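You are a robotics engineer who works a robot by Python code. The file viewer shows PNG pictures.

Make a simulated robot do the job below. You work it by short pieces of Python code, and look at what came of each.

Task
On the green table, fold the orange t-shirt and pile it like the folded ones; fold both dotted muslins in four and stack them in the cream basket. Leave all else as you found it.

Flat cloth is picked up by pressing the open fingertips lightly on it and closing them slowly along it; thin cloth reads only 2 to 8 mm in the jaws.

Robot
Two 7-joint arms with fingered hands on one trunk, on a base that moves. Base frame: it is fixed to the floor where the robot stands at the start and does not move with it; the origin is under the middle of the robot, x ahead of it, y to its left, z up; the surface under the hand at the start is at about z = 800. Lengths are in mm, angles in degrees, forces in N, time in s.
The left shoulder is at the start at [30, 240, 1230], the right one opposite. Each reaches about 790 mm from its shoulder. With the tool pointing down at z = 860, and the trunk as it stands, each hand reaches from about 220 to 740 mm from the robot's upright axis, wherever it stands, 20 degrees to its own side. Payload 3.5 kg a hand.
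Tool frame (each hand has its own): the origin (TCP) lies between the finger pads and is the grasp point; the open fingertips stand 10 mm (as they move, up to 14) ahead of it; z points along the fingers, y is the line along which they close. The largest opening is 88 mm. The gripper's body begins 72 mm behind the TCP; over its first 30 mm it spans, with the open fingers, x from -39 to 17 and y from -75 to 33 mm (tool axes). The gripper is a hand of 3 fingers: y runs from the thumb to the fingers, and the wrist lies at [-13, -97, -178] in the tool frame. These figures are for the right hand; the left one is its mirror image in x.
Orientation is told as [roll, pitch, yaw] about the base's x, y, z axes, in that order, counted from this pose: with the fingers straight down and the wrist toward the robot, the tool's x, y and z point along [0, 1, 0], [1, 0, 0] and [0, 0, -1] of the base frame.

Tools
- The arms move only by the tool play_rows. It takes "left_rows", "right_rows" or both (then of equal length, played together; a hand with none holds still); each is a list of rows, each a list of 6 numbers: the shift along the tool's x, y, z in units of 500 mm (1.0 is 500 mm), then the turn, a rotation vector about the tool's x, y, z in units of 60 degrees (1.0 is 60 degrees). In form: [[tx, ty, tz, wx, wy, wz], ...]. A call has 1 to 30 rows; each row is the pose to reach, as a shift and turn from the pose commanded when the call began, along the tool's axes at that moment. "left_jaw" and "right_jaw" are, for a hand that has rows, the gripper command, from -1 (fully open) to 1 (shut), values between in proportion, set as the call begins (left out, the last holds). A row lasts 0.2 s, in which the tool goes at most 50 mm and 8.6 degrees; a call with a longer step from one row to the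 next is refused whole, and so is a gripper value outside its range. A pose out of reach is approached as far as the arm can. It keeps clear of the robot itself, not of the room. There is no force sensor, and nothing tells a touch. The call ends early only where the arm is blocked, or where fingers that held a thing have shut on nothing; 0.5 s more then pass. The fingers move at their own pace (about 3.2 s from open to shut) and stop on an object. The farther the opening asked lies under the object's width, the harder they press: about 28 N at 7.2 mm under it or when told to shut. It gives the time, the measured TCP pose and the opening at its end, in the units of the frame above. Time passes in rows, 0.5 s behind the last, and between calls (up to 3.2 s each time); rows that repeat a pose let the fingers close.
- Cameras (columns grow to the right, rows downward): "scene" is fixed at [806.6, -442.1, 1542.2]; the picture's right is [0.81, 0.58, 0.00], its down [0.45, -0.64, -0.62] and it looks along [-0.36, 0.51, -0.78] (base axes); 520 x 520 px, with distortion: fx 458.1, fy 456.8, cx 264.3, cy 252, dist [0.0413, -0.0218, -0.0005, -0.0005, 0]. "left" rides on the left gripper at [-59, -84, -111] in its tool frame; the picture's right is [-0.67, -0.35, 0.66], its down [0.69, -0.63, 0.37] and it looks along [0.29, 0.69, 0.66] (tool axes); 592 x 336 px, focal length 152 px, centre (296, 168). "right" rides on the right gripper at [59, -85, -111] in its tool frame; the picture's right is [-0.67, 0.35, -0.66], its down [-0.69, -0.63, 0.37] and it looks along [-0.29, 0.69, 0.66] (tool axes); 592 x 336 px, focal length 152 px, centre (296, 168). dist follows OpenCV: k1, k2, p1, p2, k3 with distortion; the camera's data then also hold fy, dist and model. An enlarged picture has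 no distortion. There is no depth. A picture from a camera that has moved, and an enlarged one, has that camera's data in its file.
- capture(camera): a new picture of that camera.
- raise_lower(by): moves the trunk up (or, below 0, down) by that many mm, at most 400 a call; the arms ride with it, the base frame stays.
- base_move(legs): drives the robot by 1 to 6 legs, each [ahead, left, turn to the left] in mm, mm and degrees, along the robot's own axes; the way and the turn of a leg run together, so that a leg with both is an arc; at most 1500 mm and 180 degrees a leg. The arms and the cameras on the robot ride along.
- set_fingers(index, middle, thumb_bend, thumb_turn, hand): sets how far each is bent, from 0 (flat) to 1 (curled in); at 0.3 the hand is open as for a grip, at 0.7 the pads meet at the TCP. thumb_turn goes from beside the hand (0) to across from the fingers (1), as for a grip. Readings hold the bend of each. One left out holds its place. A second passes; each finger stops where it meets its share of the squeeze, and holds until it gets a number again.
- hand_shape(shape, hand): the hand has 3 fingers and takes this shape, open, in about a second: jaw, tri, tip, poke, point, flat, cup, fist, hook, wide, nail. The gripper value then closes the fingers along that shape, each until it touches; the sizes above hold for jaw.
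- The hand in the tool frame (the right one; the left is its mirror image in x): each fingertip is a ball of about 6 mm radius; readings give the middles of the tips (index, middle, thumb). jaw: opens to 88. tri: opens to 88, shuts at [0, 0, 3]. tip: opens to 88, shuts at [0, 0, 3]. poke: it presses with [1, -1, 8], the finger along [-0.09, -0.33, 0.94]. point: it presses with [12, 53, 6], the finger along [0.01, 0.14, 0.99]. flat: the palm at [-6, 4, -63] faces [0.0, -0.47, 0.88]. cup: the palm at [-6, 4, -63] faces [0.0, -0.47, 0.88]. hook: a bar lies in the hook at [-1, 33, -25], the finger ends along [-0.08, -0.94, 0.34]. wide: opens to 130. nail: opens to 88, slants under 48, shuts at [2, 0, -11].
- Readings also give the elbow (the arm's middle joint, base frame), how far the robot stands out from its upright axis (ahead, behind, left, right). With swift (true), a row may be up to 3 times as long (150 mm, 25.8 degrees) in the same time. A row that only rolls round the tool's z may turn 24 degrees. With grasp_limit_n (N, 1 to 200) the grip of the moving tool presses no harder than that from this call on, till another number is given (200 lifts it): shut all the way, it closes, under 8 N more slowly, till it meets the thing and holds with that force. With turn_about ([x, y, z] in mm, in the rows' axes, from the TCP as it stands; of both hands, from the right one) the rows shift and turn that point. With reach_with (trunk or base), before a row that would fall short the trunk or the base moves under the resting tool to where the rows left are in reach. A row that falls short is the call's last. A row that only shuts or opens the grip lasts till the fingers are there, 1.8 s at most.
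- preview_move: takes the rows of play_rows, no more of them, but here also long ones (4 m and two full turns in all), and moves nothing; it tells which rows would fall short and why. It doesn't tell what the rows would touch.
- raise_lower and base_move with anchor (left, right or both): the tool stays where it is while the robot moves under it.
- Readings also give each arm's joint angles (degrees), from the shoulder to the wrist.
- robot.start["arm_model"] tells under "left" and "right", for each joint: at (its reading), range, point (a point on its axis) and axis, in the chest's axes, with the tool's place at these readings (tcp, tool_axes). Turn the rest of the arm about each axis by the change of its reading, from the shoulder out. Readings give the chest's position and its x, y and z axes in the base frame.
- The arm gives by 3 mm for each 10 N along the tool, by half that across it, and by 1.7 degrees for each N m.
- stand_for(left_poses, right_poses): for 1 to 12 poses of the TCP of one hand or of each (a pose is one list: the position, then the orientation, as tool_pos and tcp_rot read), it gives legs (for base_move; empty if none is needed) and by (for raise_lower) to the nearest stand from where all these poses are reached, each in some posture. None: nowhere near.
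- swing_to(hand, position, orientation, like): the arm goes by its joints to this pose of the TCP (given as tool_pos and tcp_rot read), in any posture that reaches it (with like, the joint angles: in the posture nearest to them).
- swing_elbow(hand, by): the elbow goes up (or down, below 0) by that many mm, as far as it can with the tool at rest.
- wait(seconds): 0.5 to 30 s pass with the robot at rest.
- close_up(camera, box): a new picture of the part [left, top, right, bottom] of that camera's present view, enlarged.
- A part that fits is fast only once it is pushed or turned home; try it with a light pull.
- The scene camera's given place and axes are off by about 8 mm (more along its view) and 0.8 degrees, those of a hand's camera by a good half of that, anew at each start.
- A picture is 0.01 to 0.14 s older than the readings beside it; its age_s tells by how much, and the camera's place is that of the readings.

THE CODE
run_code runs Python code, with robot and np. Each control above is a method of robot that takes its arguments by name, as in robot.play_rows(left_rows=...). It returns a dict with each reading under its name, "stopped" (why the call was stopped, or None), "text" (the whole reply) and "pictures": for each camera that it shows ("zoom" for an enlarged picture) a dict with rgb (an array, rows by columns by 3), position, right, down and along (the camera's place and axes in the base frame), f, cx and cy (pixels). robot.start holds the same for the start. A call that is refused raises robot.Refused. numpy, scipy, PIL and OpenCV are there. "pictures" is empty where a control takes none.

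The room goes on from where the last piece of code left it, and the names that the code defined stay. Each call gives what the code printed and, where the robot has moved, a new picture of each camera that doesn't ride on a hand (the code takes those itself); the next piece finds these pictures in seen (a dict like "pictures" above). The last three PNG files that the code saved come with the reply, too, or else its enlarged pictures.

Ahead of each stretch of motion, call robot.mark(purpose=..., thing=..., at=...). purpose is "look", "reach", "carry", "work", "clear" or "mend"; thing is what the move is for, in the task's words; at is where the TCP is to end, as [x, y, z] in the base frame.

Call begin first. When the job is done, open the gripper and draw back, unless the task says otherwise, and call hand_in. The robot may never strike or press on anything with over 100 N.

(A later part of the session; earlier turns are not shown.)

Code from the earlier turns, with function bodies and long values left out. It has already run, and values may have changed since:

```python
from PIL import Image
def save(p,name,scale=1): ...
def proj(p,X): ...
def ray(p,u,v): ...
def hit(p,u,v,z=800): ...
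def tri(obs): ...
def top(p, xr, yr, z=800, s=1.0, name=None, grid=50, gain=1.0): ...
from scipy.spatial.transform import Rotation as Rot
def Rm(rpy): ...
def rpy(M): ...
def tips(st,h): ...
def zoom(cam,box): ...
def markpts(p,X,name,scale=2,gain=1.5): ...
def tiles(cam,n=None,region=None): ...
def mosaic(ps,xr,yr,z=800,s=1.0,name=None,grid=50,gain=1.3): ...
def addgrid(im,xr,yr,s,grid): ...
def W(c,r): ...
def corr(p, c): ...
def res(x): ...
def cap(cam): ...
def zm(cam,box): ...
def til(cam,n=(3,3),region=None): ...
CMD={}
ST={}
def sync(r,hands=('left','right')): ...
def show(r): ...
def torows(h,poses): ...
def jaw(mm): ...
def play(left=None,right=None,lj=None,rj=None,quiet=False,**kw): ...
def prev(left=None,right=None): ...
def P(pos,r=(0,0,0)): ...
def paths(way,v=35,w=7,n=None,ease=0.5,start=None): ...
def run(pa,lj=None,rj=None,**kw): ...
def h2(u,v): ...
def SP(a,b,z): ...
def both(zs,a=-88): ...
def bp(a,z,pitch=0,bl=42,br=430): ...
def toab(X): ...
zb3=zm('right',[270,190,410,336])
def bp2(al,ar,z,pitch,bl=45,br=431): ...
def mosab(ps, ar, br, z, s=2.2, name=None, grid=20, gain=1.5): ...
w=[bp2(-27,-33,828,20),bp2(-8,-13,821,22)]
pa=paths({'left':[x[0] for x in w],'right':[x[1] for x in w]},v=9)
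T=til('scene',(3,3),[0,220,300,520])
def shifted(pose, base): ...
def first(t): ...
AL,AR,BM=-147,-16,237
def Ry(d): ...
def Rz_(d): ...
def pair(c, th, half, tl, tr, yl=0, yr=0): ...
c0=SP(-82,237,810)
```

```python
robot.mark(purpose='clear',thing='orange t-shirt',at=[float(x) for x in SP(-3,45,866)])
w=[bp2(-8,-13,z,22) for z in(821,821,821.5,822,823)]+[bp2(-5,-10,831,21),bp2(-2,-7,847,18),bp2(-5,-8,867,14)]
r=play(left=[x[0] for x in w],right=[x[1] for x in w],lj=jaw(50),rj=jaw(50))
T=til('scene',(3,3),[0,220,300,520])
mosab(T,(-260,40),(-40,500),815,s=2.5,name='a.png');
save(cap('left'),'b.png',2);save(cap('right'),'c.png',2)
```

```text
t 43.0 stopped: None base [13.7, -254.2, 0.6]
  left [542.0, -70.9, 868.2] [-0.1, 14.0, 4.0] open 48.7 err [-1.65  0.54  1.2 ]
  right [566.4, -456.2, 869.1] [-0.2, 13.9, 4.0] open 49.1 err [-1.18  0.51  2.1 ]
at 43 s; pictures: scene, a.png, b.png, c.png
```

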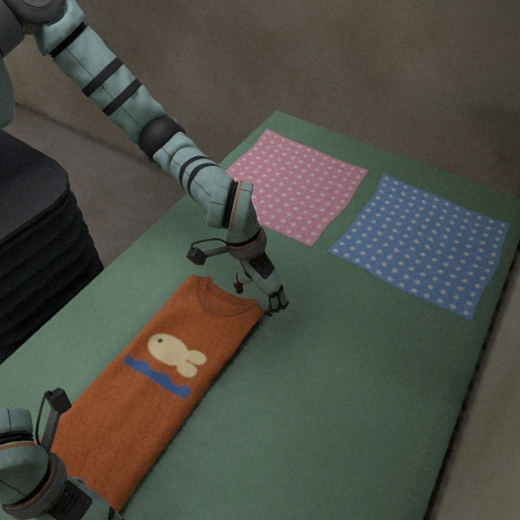

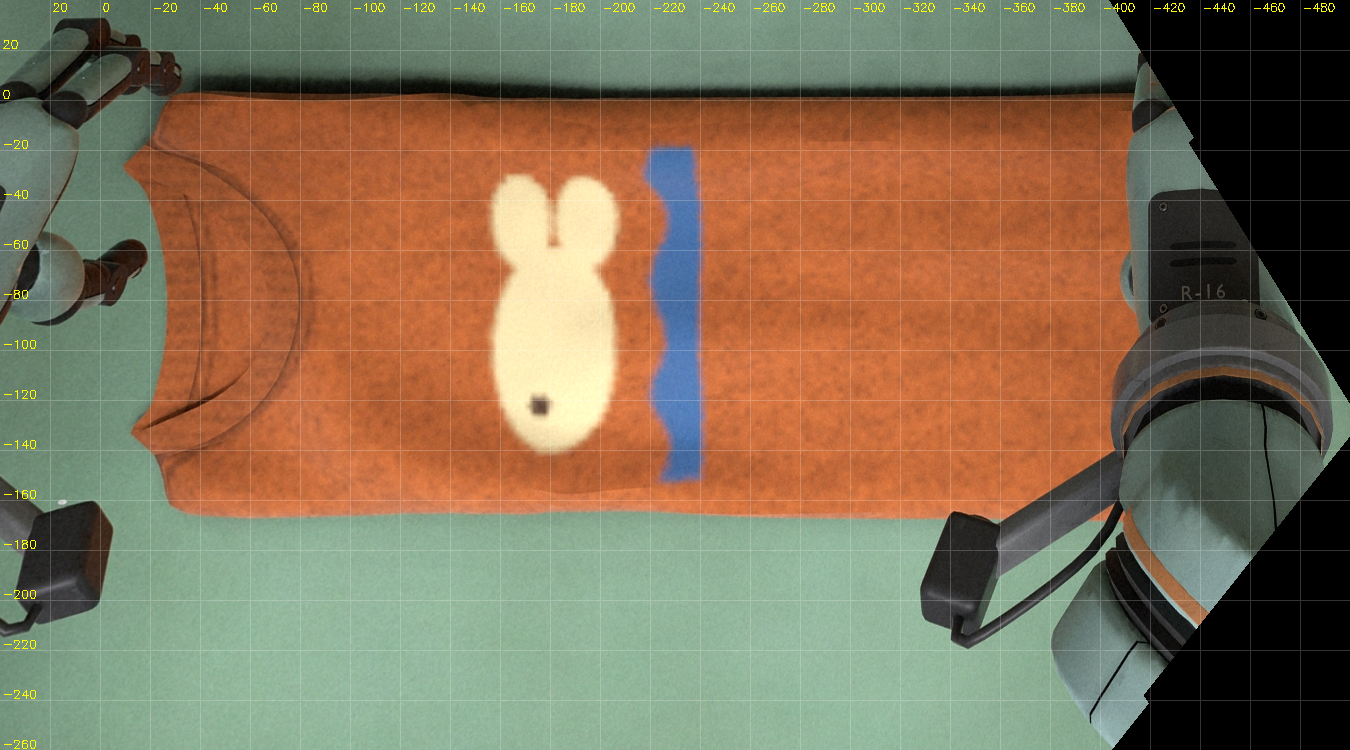

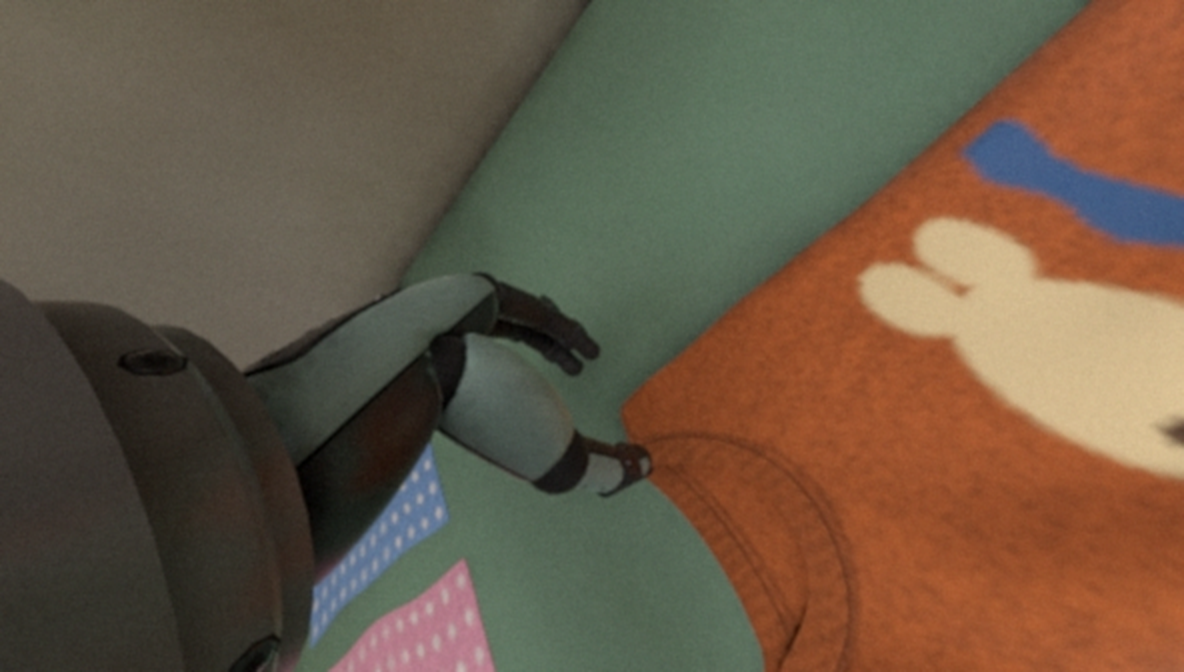

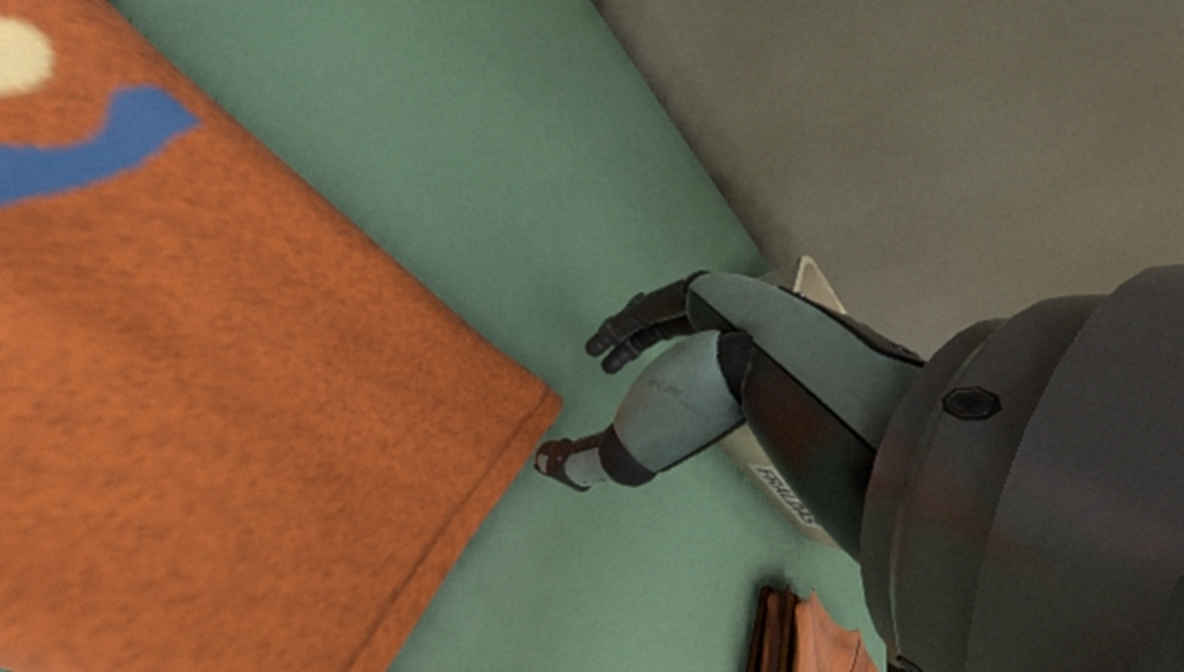

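```python
c0=SP(-83.5,236,0);HW=63.5
l,rr=pair(c0+[0,0,845],94,HW,1.5,-1.5)
lm=P(SP(-85,130,895),(0,6,-45));rm=P(SP(-12,345,895),(0,6,52))
pa=paths({'left':[lm,l],'right':[rm,rr]},v=32,w=7.5,ease=0.3)
txt=prev(**pa);print(len(pa['left']),txt)
if txt.startswith('every row'):
    robot.mark(purpose='reach',thing='orange t-shirt',at=[float(x) for x in SP(-147,236,810)])
    r=run(pa)
    print(r['left_joint angles'],r['right_joint angles'],r['left_elbow'],r['right_elbow'])
    L5=cap('left');R5=cap('right');save(L5,'a.png',2);save(R5,'b.png',2)
```

```text
14 every row is in reach
left fingertips at the last pose, as now bent (base frame): [[411.0, -303.0, 842.0], [425.0, -302.0, 842.0], [412.0, -239.0, 845.0]]
right fingertips at the last pose, as now bent (base frame): [[534.0, -232.0, 843.0], [548.0, -231.0, 843.0], [543.0, -294.0, 845.0]]
t 46.9 stopped: None base [13.7, -254.2, 0.6]
  left [414.3, -270.8, 846.3] [0.1, 1.6, -86.0] open 48.7 err [-1.02  1.08  1.3 ]
  right [541.5, -262.0, 846.7] [0.0, 1.6, 93.7] open 49.1 err [-0.51  1.02  1.7 ]
[33.1, 12.7, -37.1, 90.8, 77.5, -90.9, -11.8] [53.2, 8.0, -25.8, 49.1, 88.9, -90.6, -42.8] [215.0, 20.0, 983.0] [299.0, -476.0, 1055.0]
at 47 s; pictures: scene, a.png, b.png
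```

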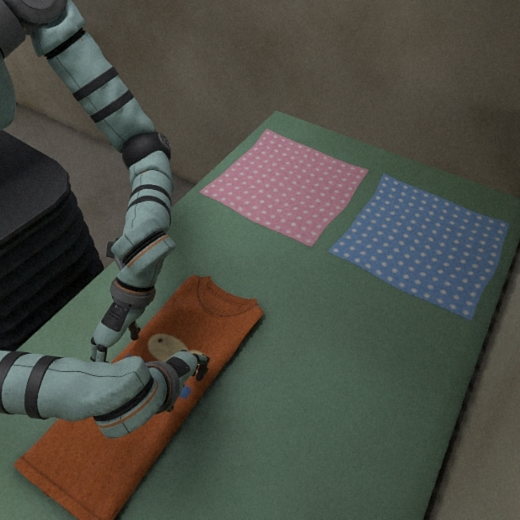

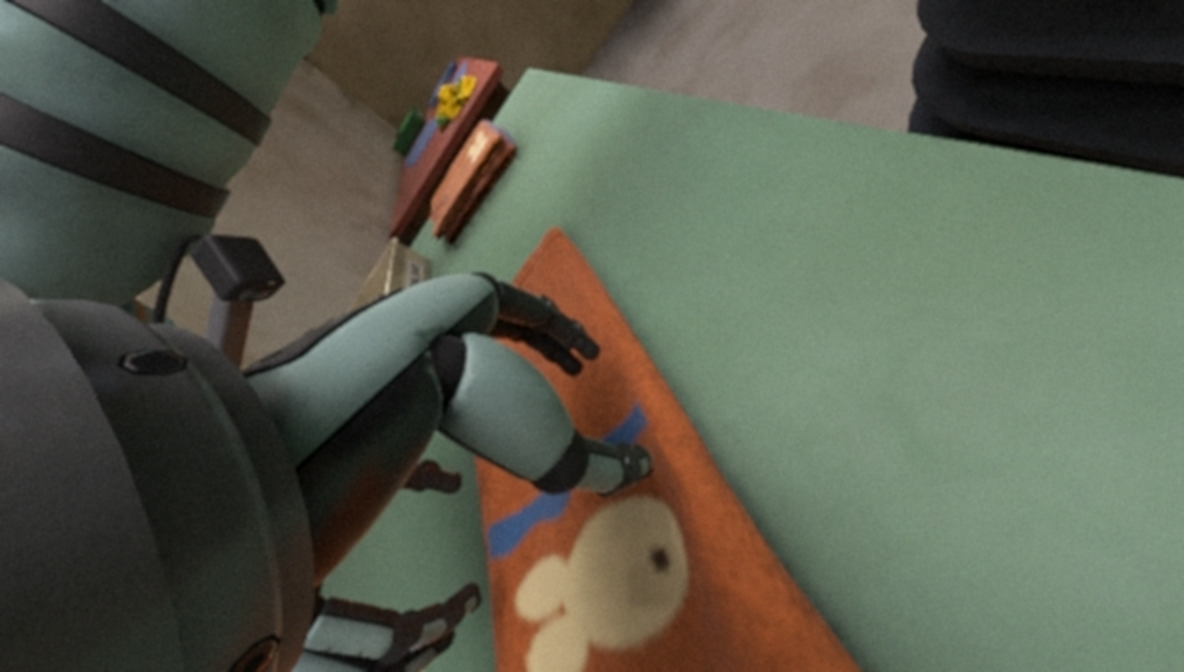

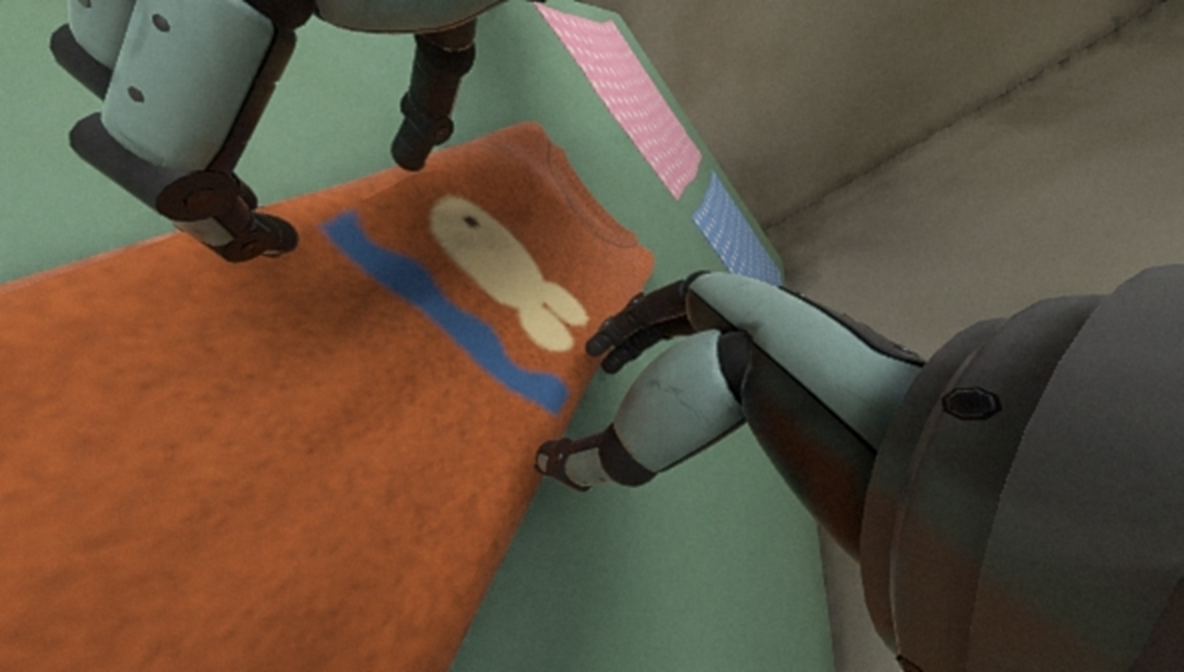

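```python
zfl=zm('left',[170,10,470,170]);save(zfl,'c.png',2)
sc=cap('scene');print('hem near corner',toab(hit(sc,15,465,810)))
w=[pair(c0+[0,0,z],94,HW,-1.5,1.5) for z in(832,820,812,808.5)]
r=play(left=[x[0] for x in w],right=[x[1] for x in w])
l,rr=w[-1]
r=play(left=[l]*9,right=[rr]*9,lj=1,rj=1)
print(r['left_fingertips'],r['right_fingertips'])
save(cap('left'),'a.png',2);save(cap('right'),'b.png',2)
```

```text
hem near corner [-171.55  445.42  810.  ]
t 48.1 stopped: None base [13.6, -254.2, 0.6]
  left [413.4, -271.8, 812.9] [0.2, -1.3, -85.9] open 48.7 err [-1.92  0.08  4.4 ]
  right [541.7, -262.2, 813.2] [-0.2, -1.4, 94.1] open 48.9 err [-0.31  0.82  4.7 ]
t 52.5 stopped: None base [13.7, -254.2, 0.6]
  left [413.7, -271.7, 813.1] [0.2, -1.4, -86.0] open 0.0 err [-1.62  0.18  4.6 ]
  right [542.4, -262.2, 813.8] [-0.3, -1.4, 94.1] open 0.0 err [0.39 0.82 5.3 ]
[[-5.1, 0.3, 3.1], [10.5, -0.1, 2.7], [-0.5, -15.4, 2.2]] [[5.5, -0.4, 3.9], [-9.0, -0.5, 3.8], [-0.9, -15.2, 2.6]]
at 54 s; pictures: scene, c.png, a.png, b.png
```

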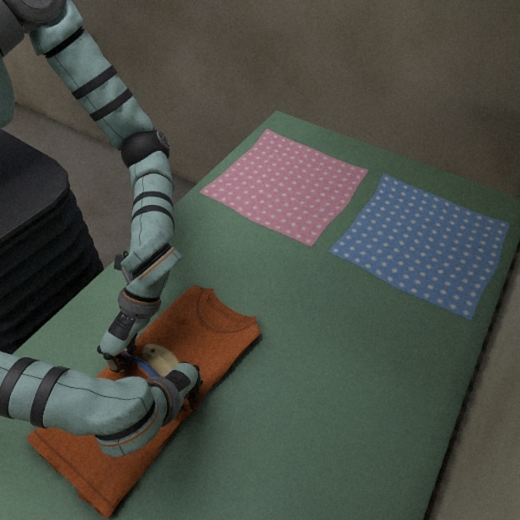

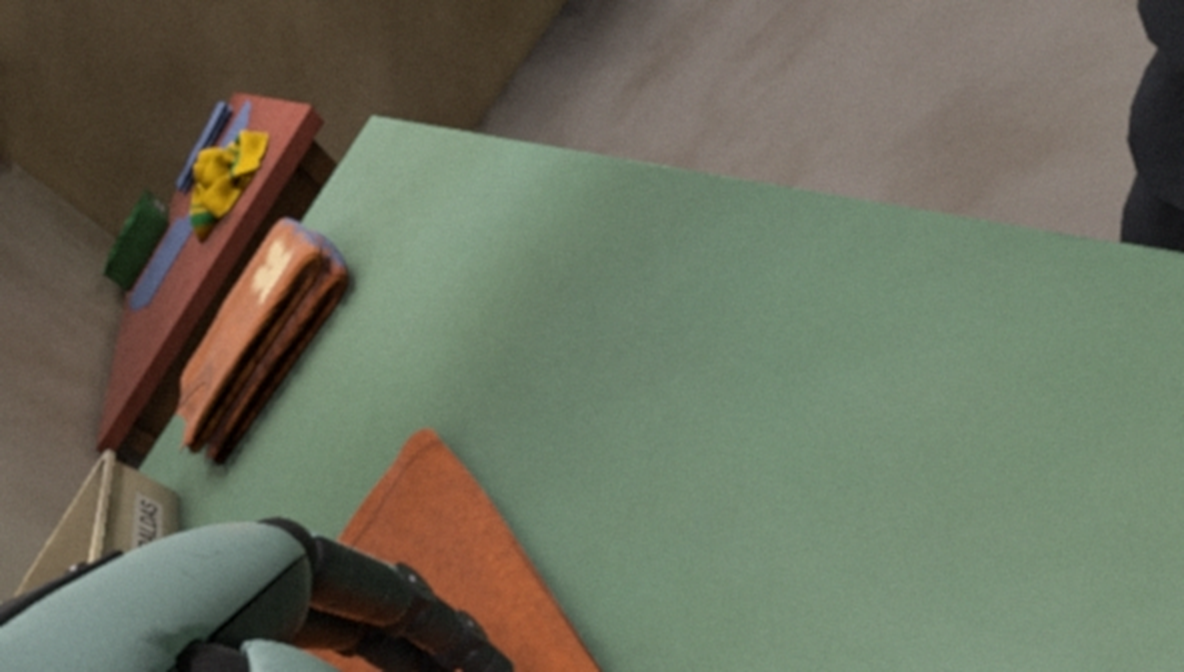

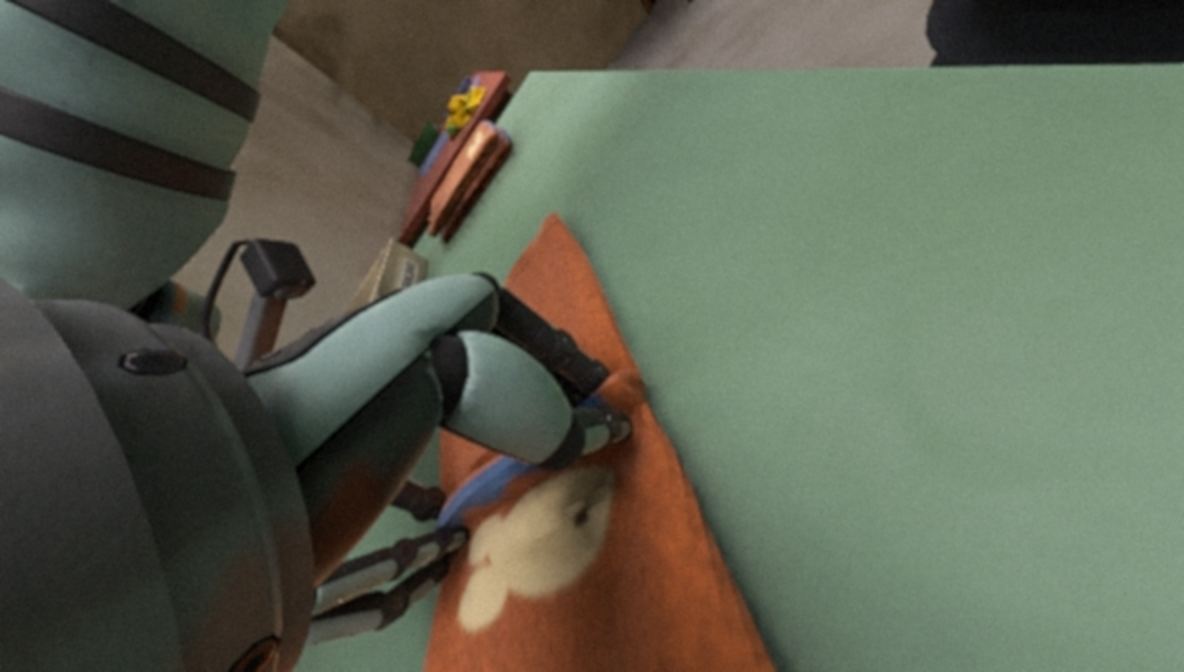

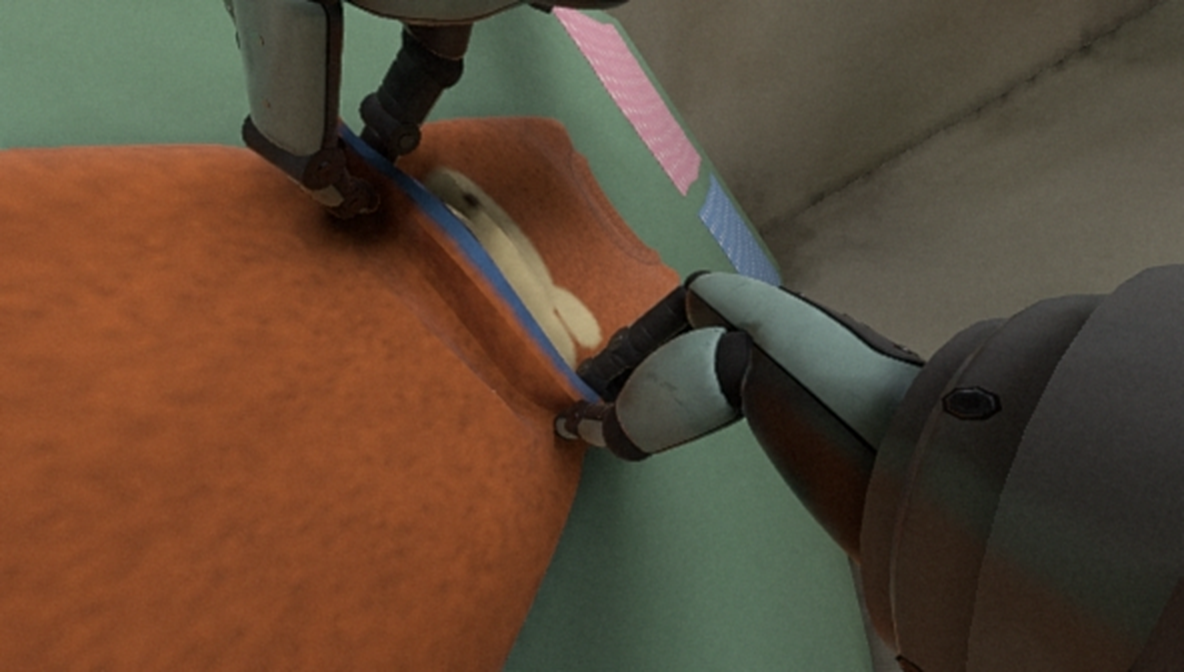

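```python
def pair2(c,th,half,tl,tr,off=7.5):
    l,rr=pair(c,th,half,tl,tr)
    return (l[0]+off*l[1][:,1],l[1]),(rr[0]+off*rr[1][:,1],rr[1])
def gopair(w,**kw):
    return paths({'left':[x[0] for x in w],'right':[x[1] for x in w]},**kw)
robot.mark(purpose='work',thing='orange t-shirt',at=[float(x) for x in SP(-147,236,1080)])
w=[pair2(c0+[0,0,832],94,HW,-1,1,4),pair2(c0+[0,0,925],94,HW+0.5,0,0)]
r=run(gopair(w,v=18))
save(cap('left'),'a.png',2);save(cap('right'),'b.png',2)
save(zm('scene',[0,230,290,520]),'c.png',2)
```

```text
t 57.5 stopped: None base [13.7, -254.2, 0.6]
  left [413.8, -278.9, 926.3] [-0.1, -0.2, -86.0] open 0.0 err [-1.55  0.5   1.3 ]
  right [541.1, -255.1, 926.7] [-0.1, -0.2, 94.0] open 0.0 err [-0.89  0.4   1.7 ]
at 60 s; pictures: scene, a.png, b.png, c.png
```

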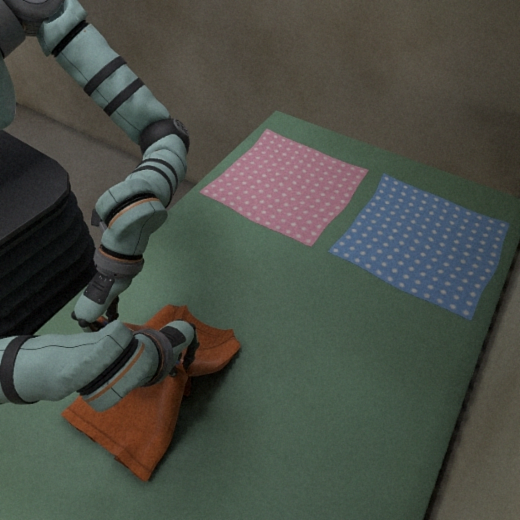

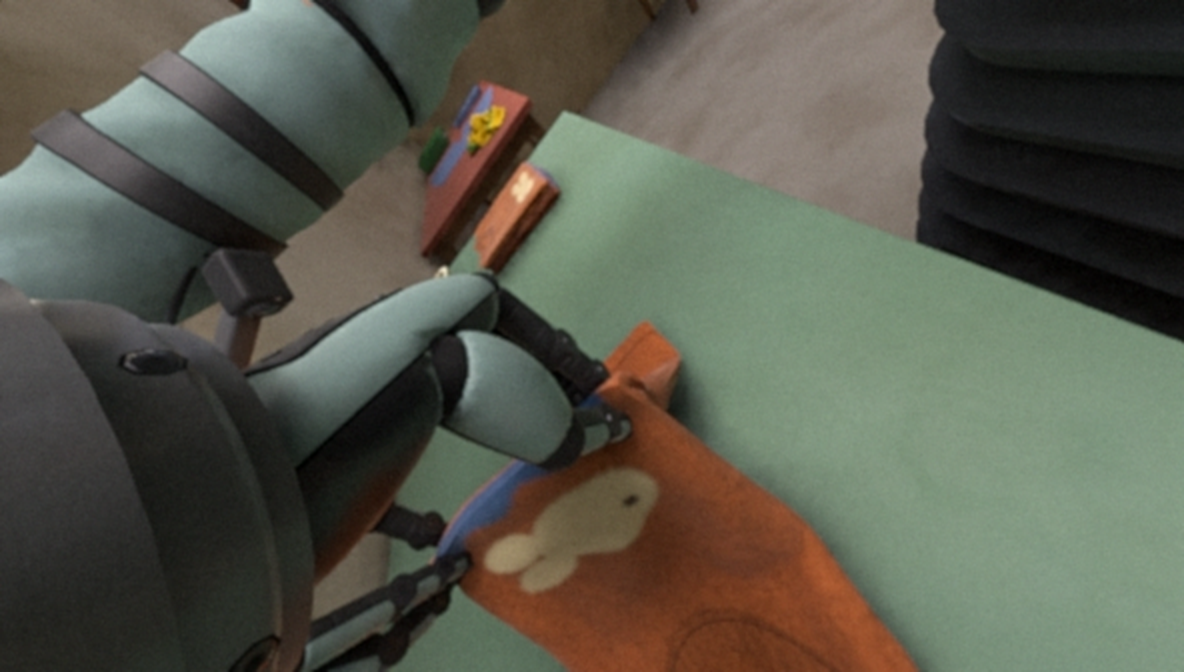

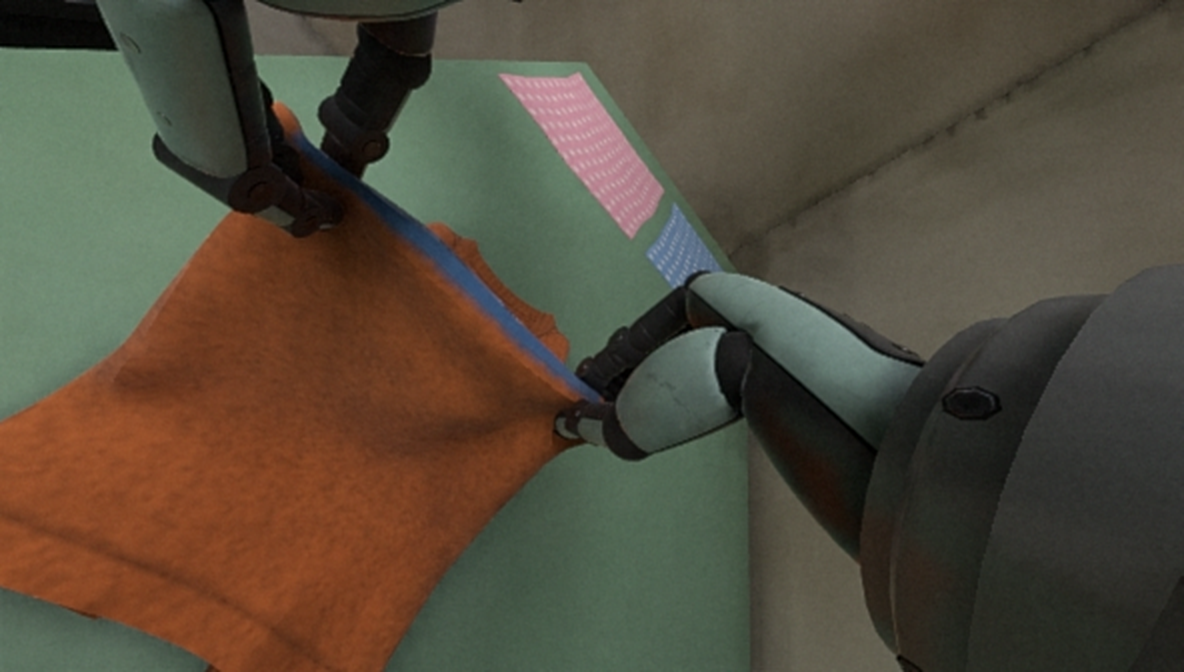

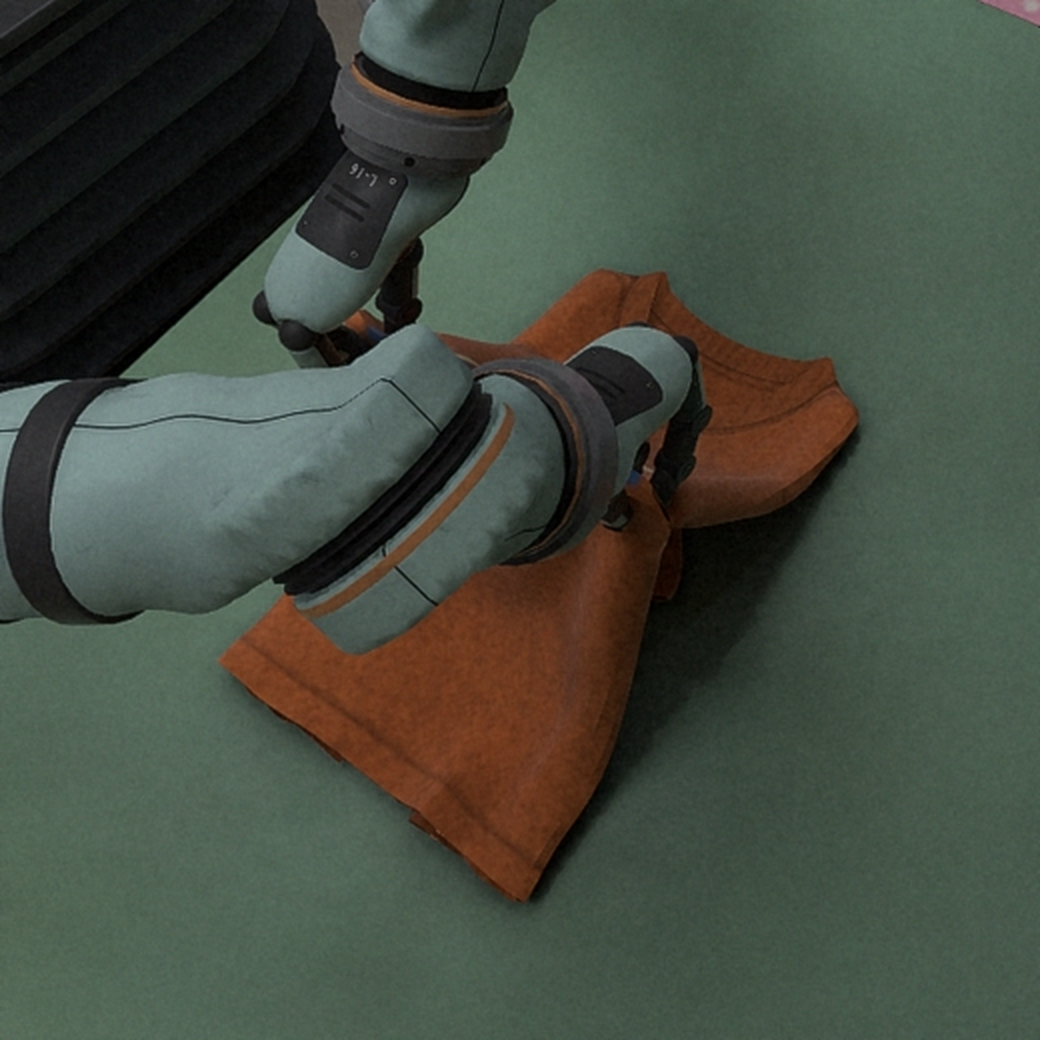

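```python
w=[pair2(c0+[0,0,1085],94,HW+0.5,0,0)]
r=run(gopair(w,v=22))
L6=cap('left');R6=cap('right')
save(L6,'a.png',2);save(R6,'b.png',2)
z6=zm('scene',[0,230,290,520]);save(z6,'c.png',2)
```

```text
t 62.9 stopped: None base [13.7, -254.2, 0.6]
  left [413.9, -278.8, 1086.5] [0.0, -0.2, -85.9] open 0.0 err [-1.45  0.6   1.5 ]
  right [540.4, -254.6, 1087.0] [-0.1, -0.2, 94.0] open 0.0 err [-1.59  0.9   2.  ]
at 65 s; pictures: scene, a.png, b.png, c.png
```

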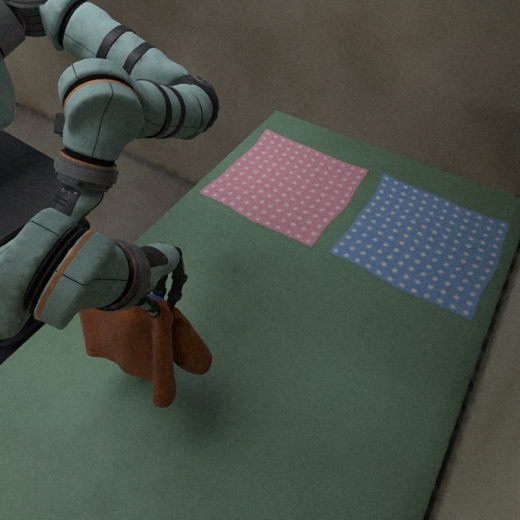

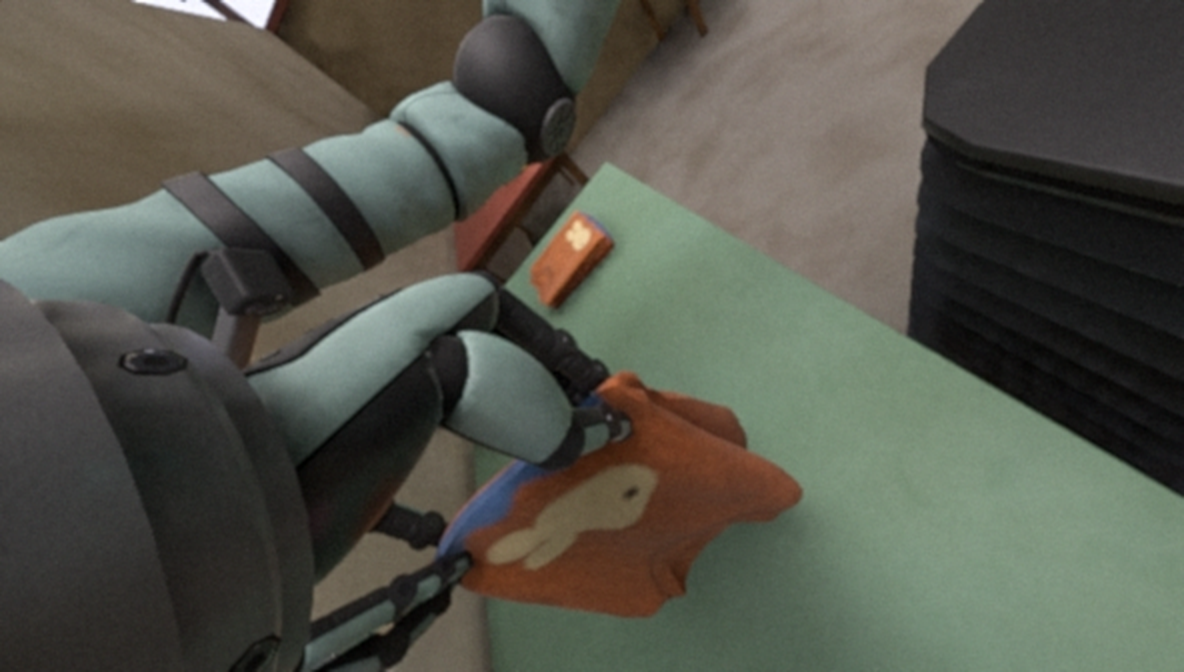

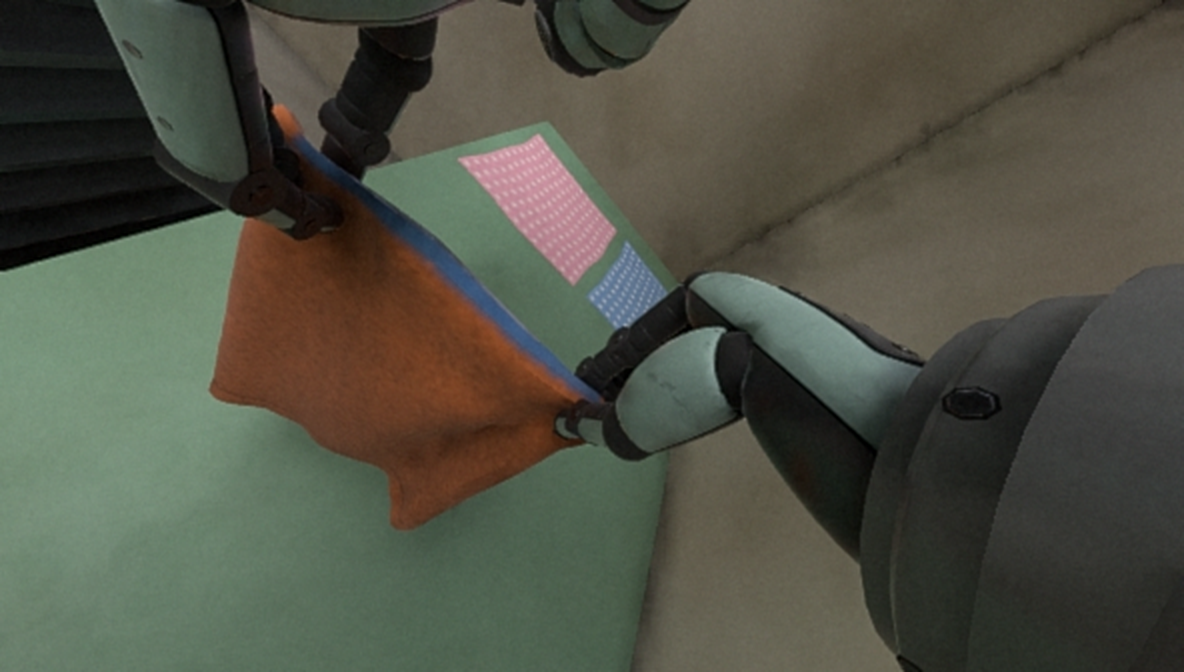

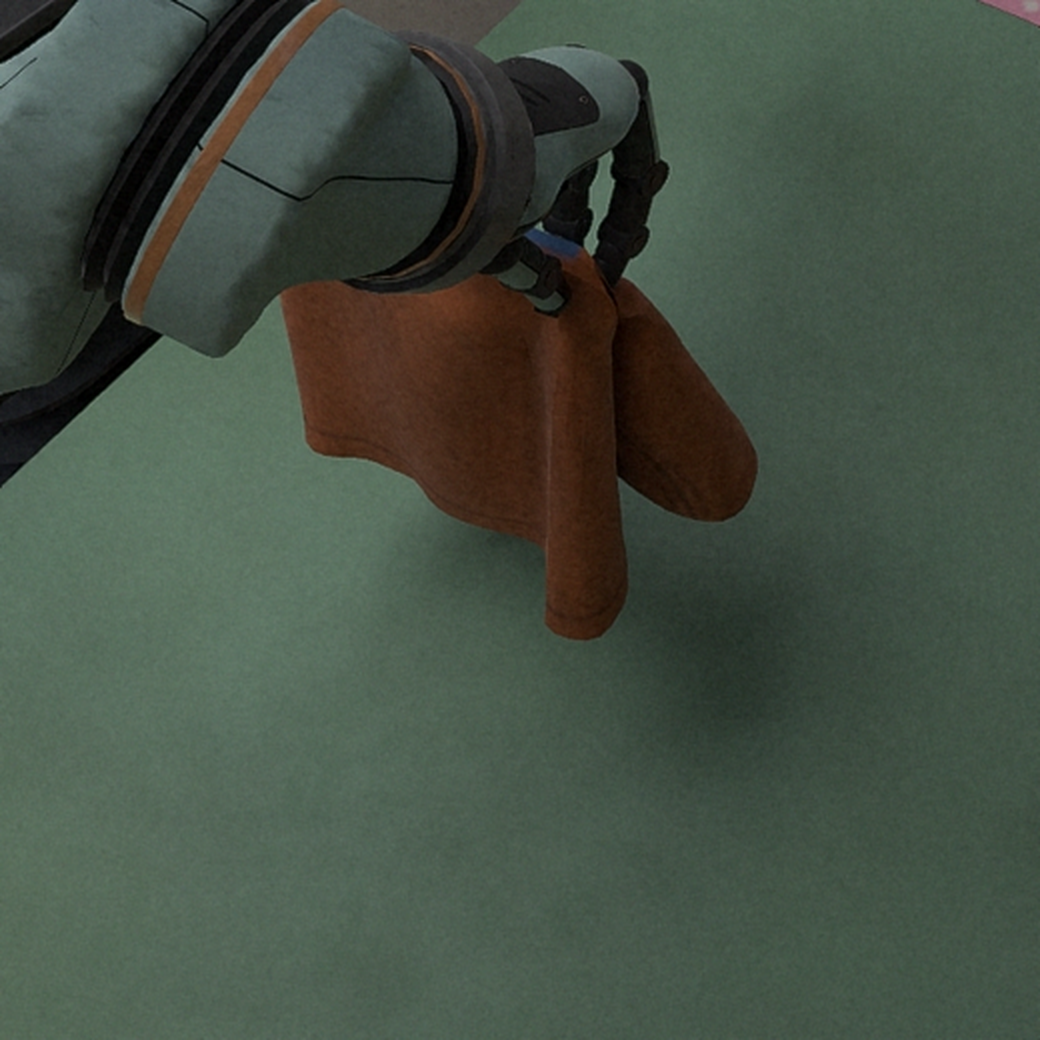

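```python
for n,o in [('hem far',[(z6,*h2(562,636)),(R6,*h2(397,526))]),('hem near',[(z6,*h2(312,450)),(R6,*h2(213,393))]),('hem mid',[(z6,*h2(418,482)),(R6,*h2(305,430))]),('far sh',[(z6,*h2(745,505)),(L6,*h2(652,615))])]:
    X,e=tri(o);print(n,toab(X),np.round(e,1))
print('near sh',toab(hit(L6,*h2(800,495),890)))
print('collar tip',toab(hit(L6,*h2(686,592),875)),toab(hit(L6,*h2(730,525),875)))
zp6=zm('left',[250,90,330,160])
mosaic([zp6],(340,700),(-1000,-680),z=842,s=2.6,name='a.png',grid=20)
save(zm('left',[290,170,420,320]),'b.png',2)
save(zm('right',[90,90,310,280]),'c.png',2)
```

```text
hem far [-16.22 290.15 899.56] [2. 2.]
hem near [-163.01  280.97  892.03] [0.9 0.9]
hem mid [-108.61  271.78  902.49] [2. 2.]
far sh [  7.32 186.49 875.3 ] [10.2 10.2]
near sh [-165.08  191.62  890.  ]
collar tip [-30.3  178.66 875.  ] [-99.08 201.64 875.  ]
at 65 s; pictures: a.png, b.png, c.png
```

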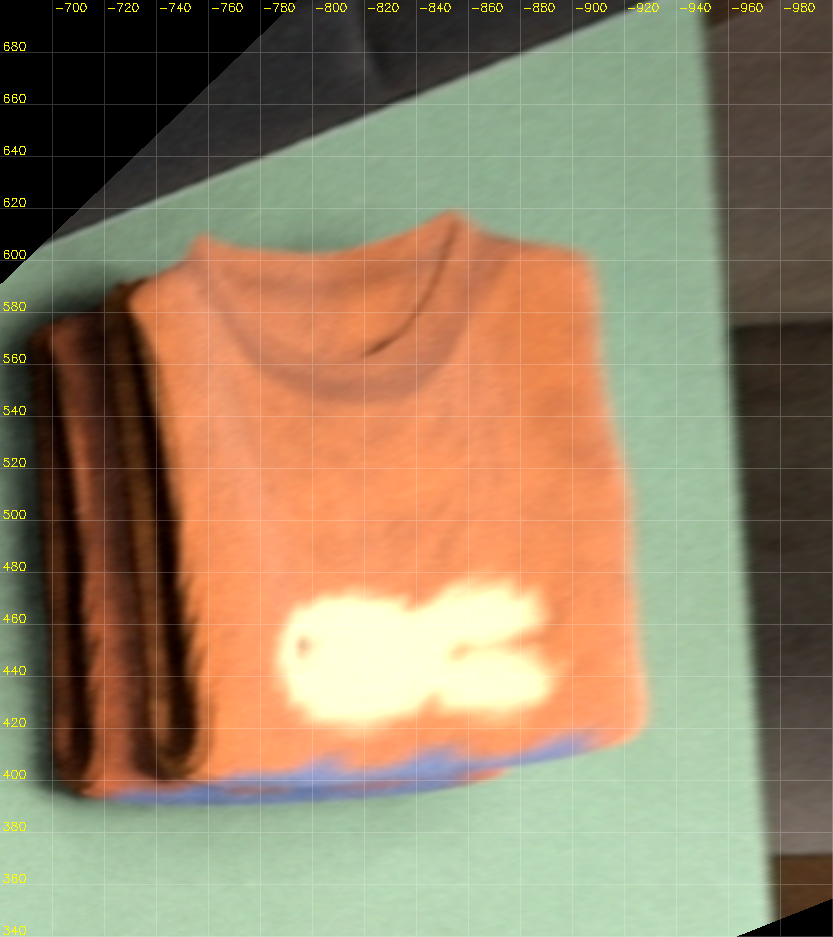

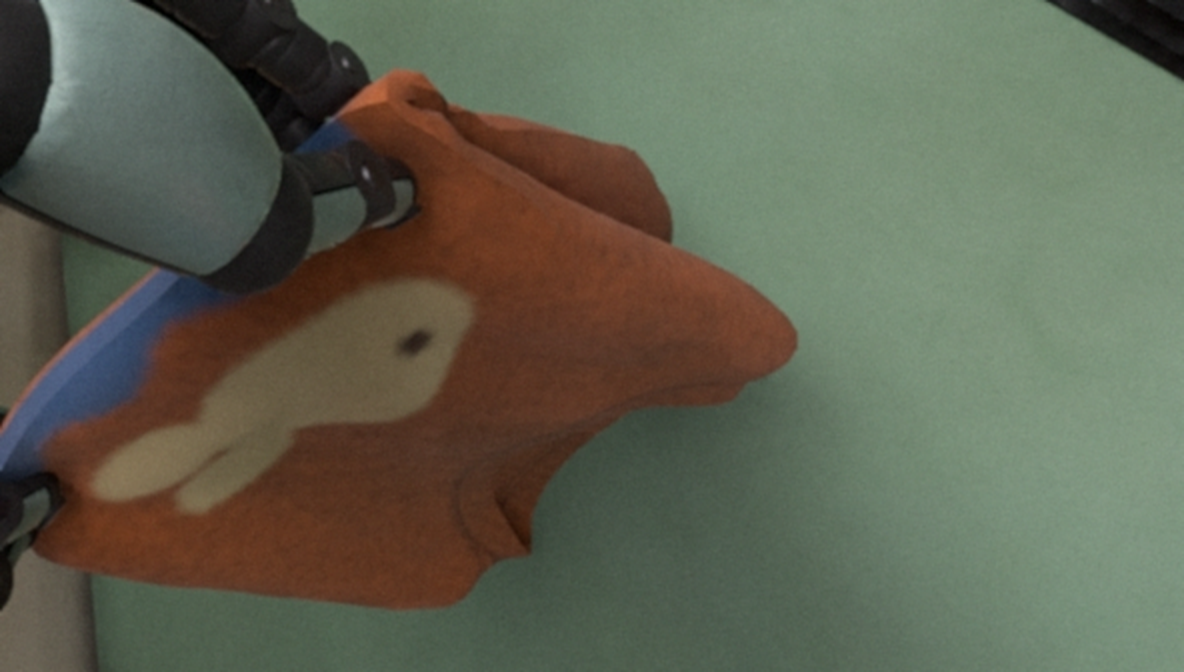

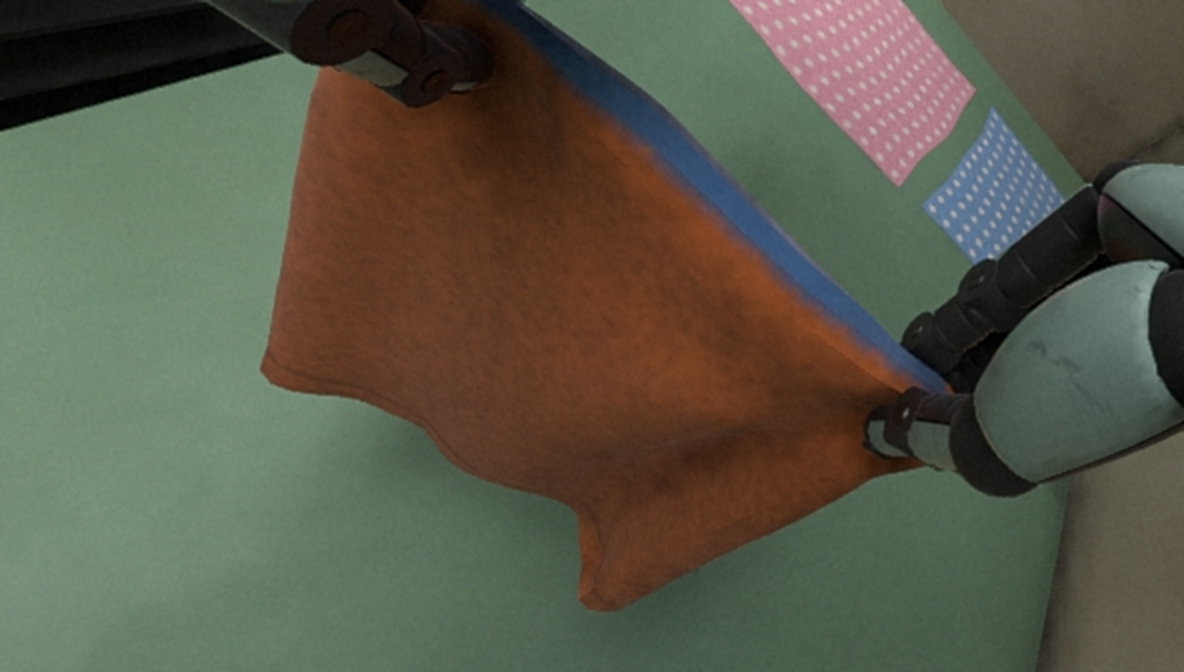

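```python
def relpair():
    b=np.array(ST['robot x, y, heading']);Z=Rz_(b[2])
    return {h:(Z.T@(CMD[h][0]-[b[0],b[1],0]),Z.T@CMD[h][1]) for h in CMD}
def drive(legs):
    rel=relpair()
    r=robot.base_move(legs=legs)
    ST.update({k:v for k,v in r.items() if k not in('pictures','text')})
    b=np.array(r['robot x, y, heading']);Z=Rz_(b[2])
    if r['stopped']: print(r['text'])
    for h in rel: CMD[h]=(Z@rel[h][0]+[b[0],b[1],0],Z@rel[h][1])
    show(r);return r
robot.mark(purpose='carry',thing='orange t-shirt',at=[415,-775,868])
r=drive([[24,-585,0]])
L7=cap('left');R7=cap('right')
save(L7,'a.png',2);save(R7,'b.png',2)
```

```text
t 68.6 stopped: None base [41.8, -847.5, 0.3]
  left [442.8, -875.5, 1086.1] [-0.1, -0.2, -86.3] open 0.0 err [-0.51 -0.7   1.1 ]
  right [569.9, -852.2, 1086.4] [-0.1, -0.2, 93.6] open 0.0 err [-0.17 -0.63  1.4 ]
at 70 s; pictures: scene, a.png, b.png
```

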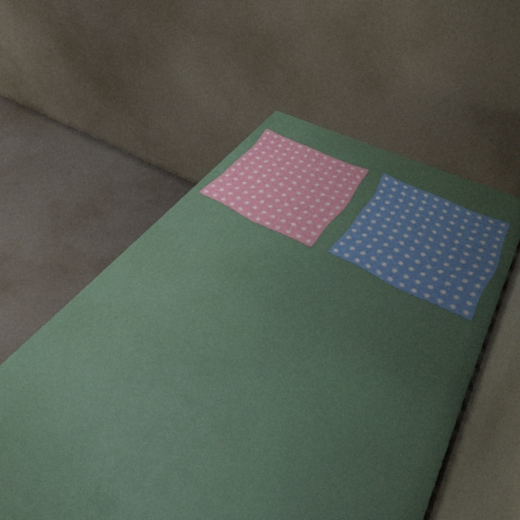

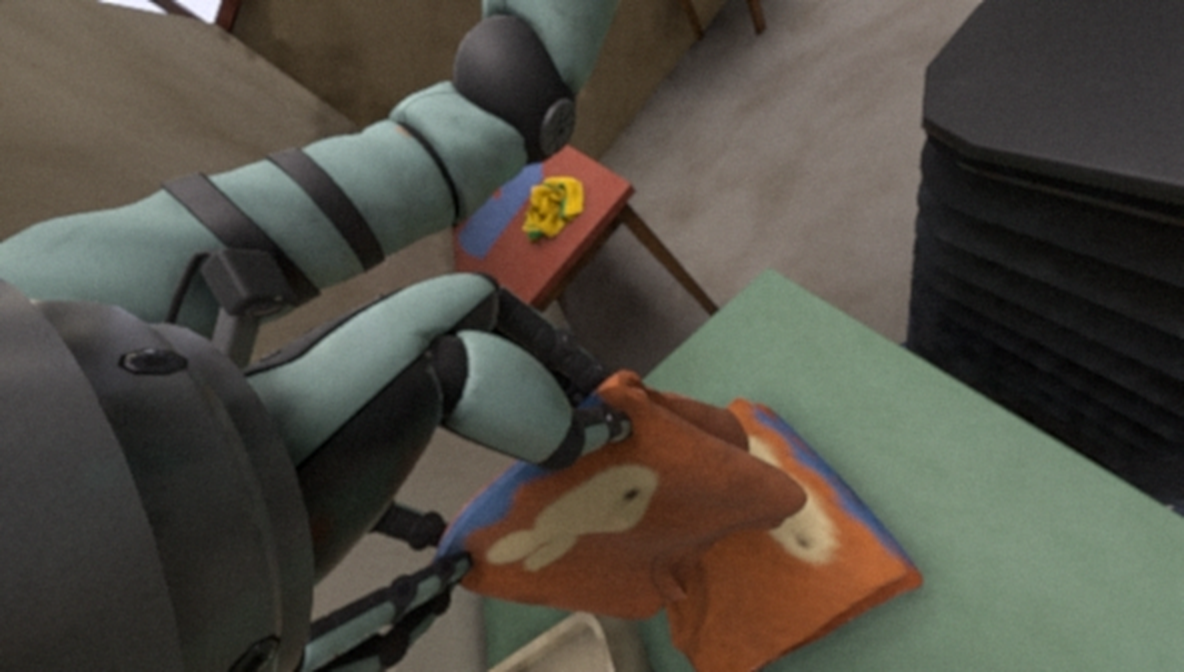

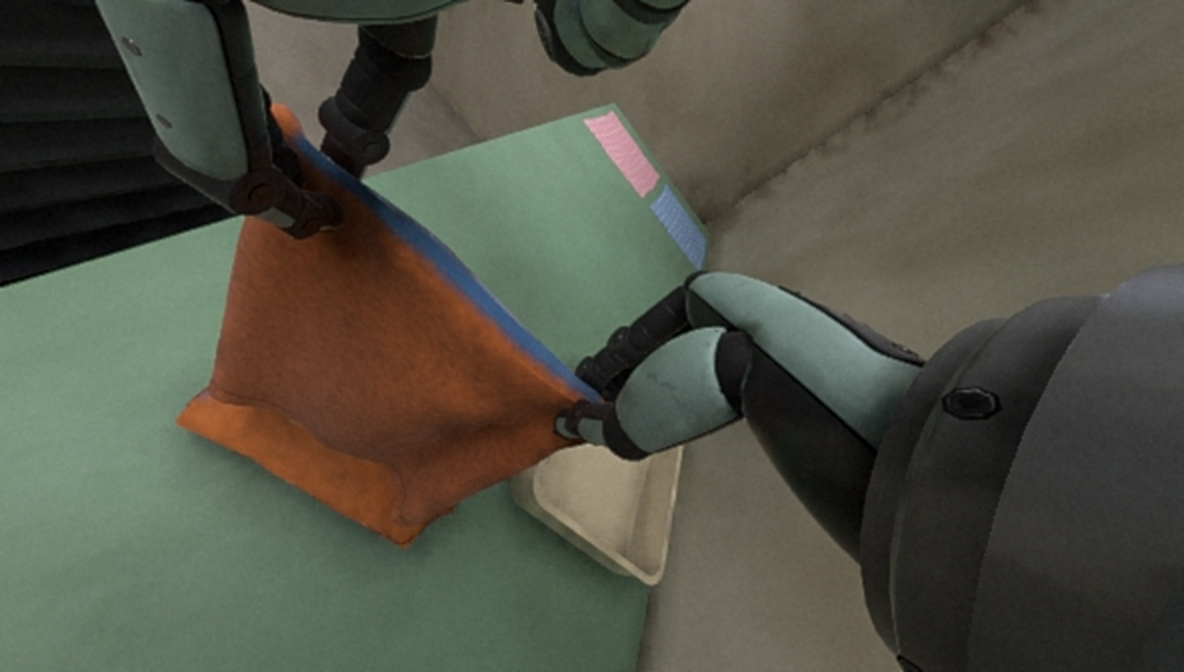

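```python
TL7=til('left',(2,2),[230,170,480,336]);TR7=til('right',(2,2),[70,170,360,310])
im1=mosaic(TL7,(360,720),(-980,-680),z=838,s=2.3,grid=20)
im2=mosaic(TR7,(360,720),(-980,-680),z=838,s=2.3,grid=20)
Image.fromarray(np.hstack([im1,im2])).save('a.png')
ims=[]
for z in(860,875):
    ims.append(np.hstack([mosaic([zb3],(620,940),(-880,-560),z=z,s=1.4,grid=20),mosaic(TR7,(620,940),(-880,-560),z=z,s=1.4,grid=20),mosaic(TL7,(620,940),(-880,-560),z=z,s=1.4,grid=20)]))
Image.fromarray(np.vstack(ims)).save('b.png')
```

```text
at 70 s; pictures: a.png, b.png
```

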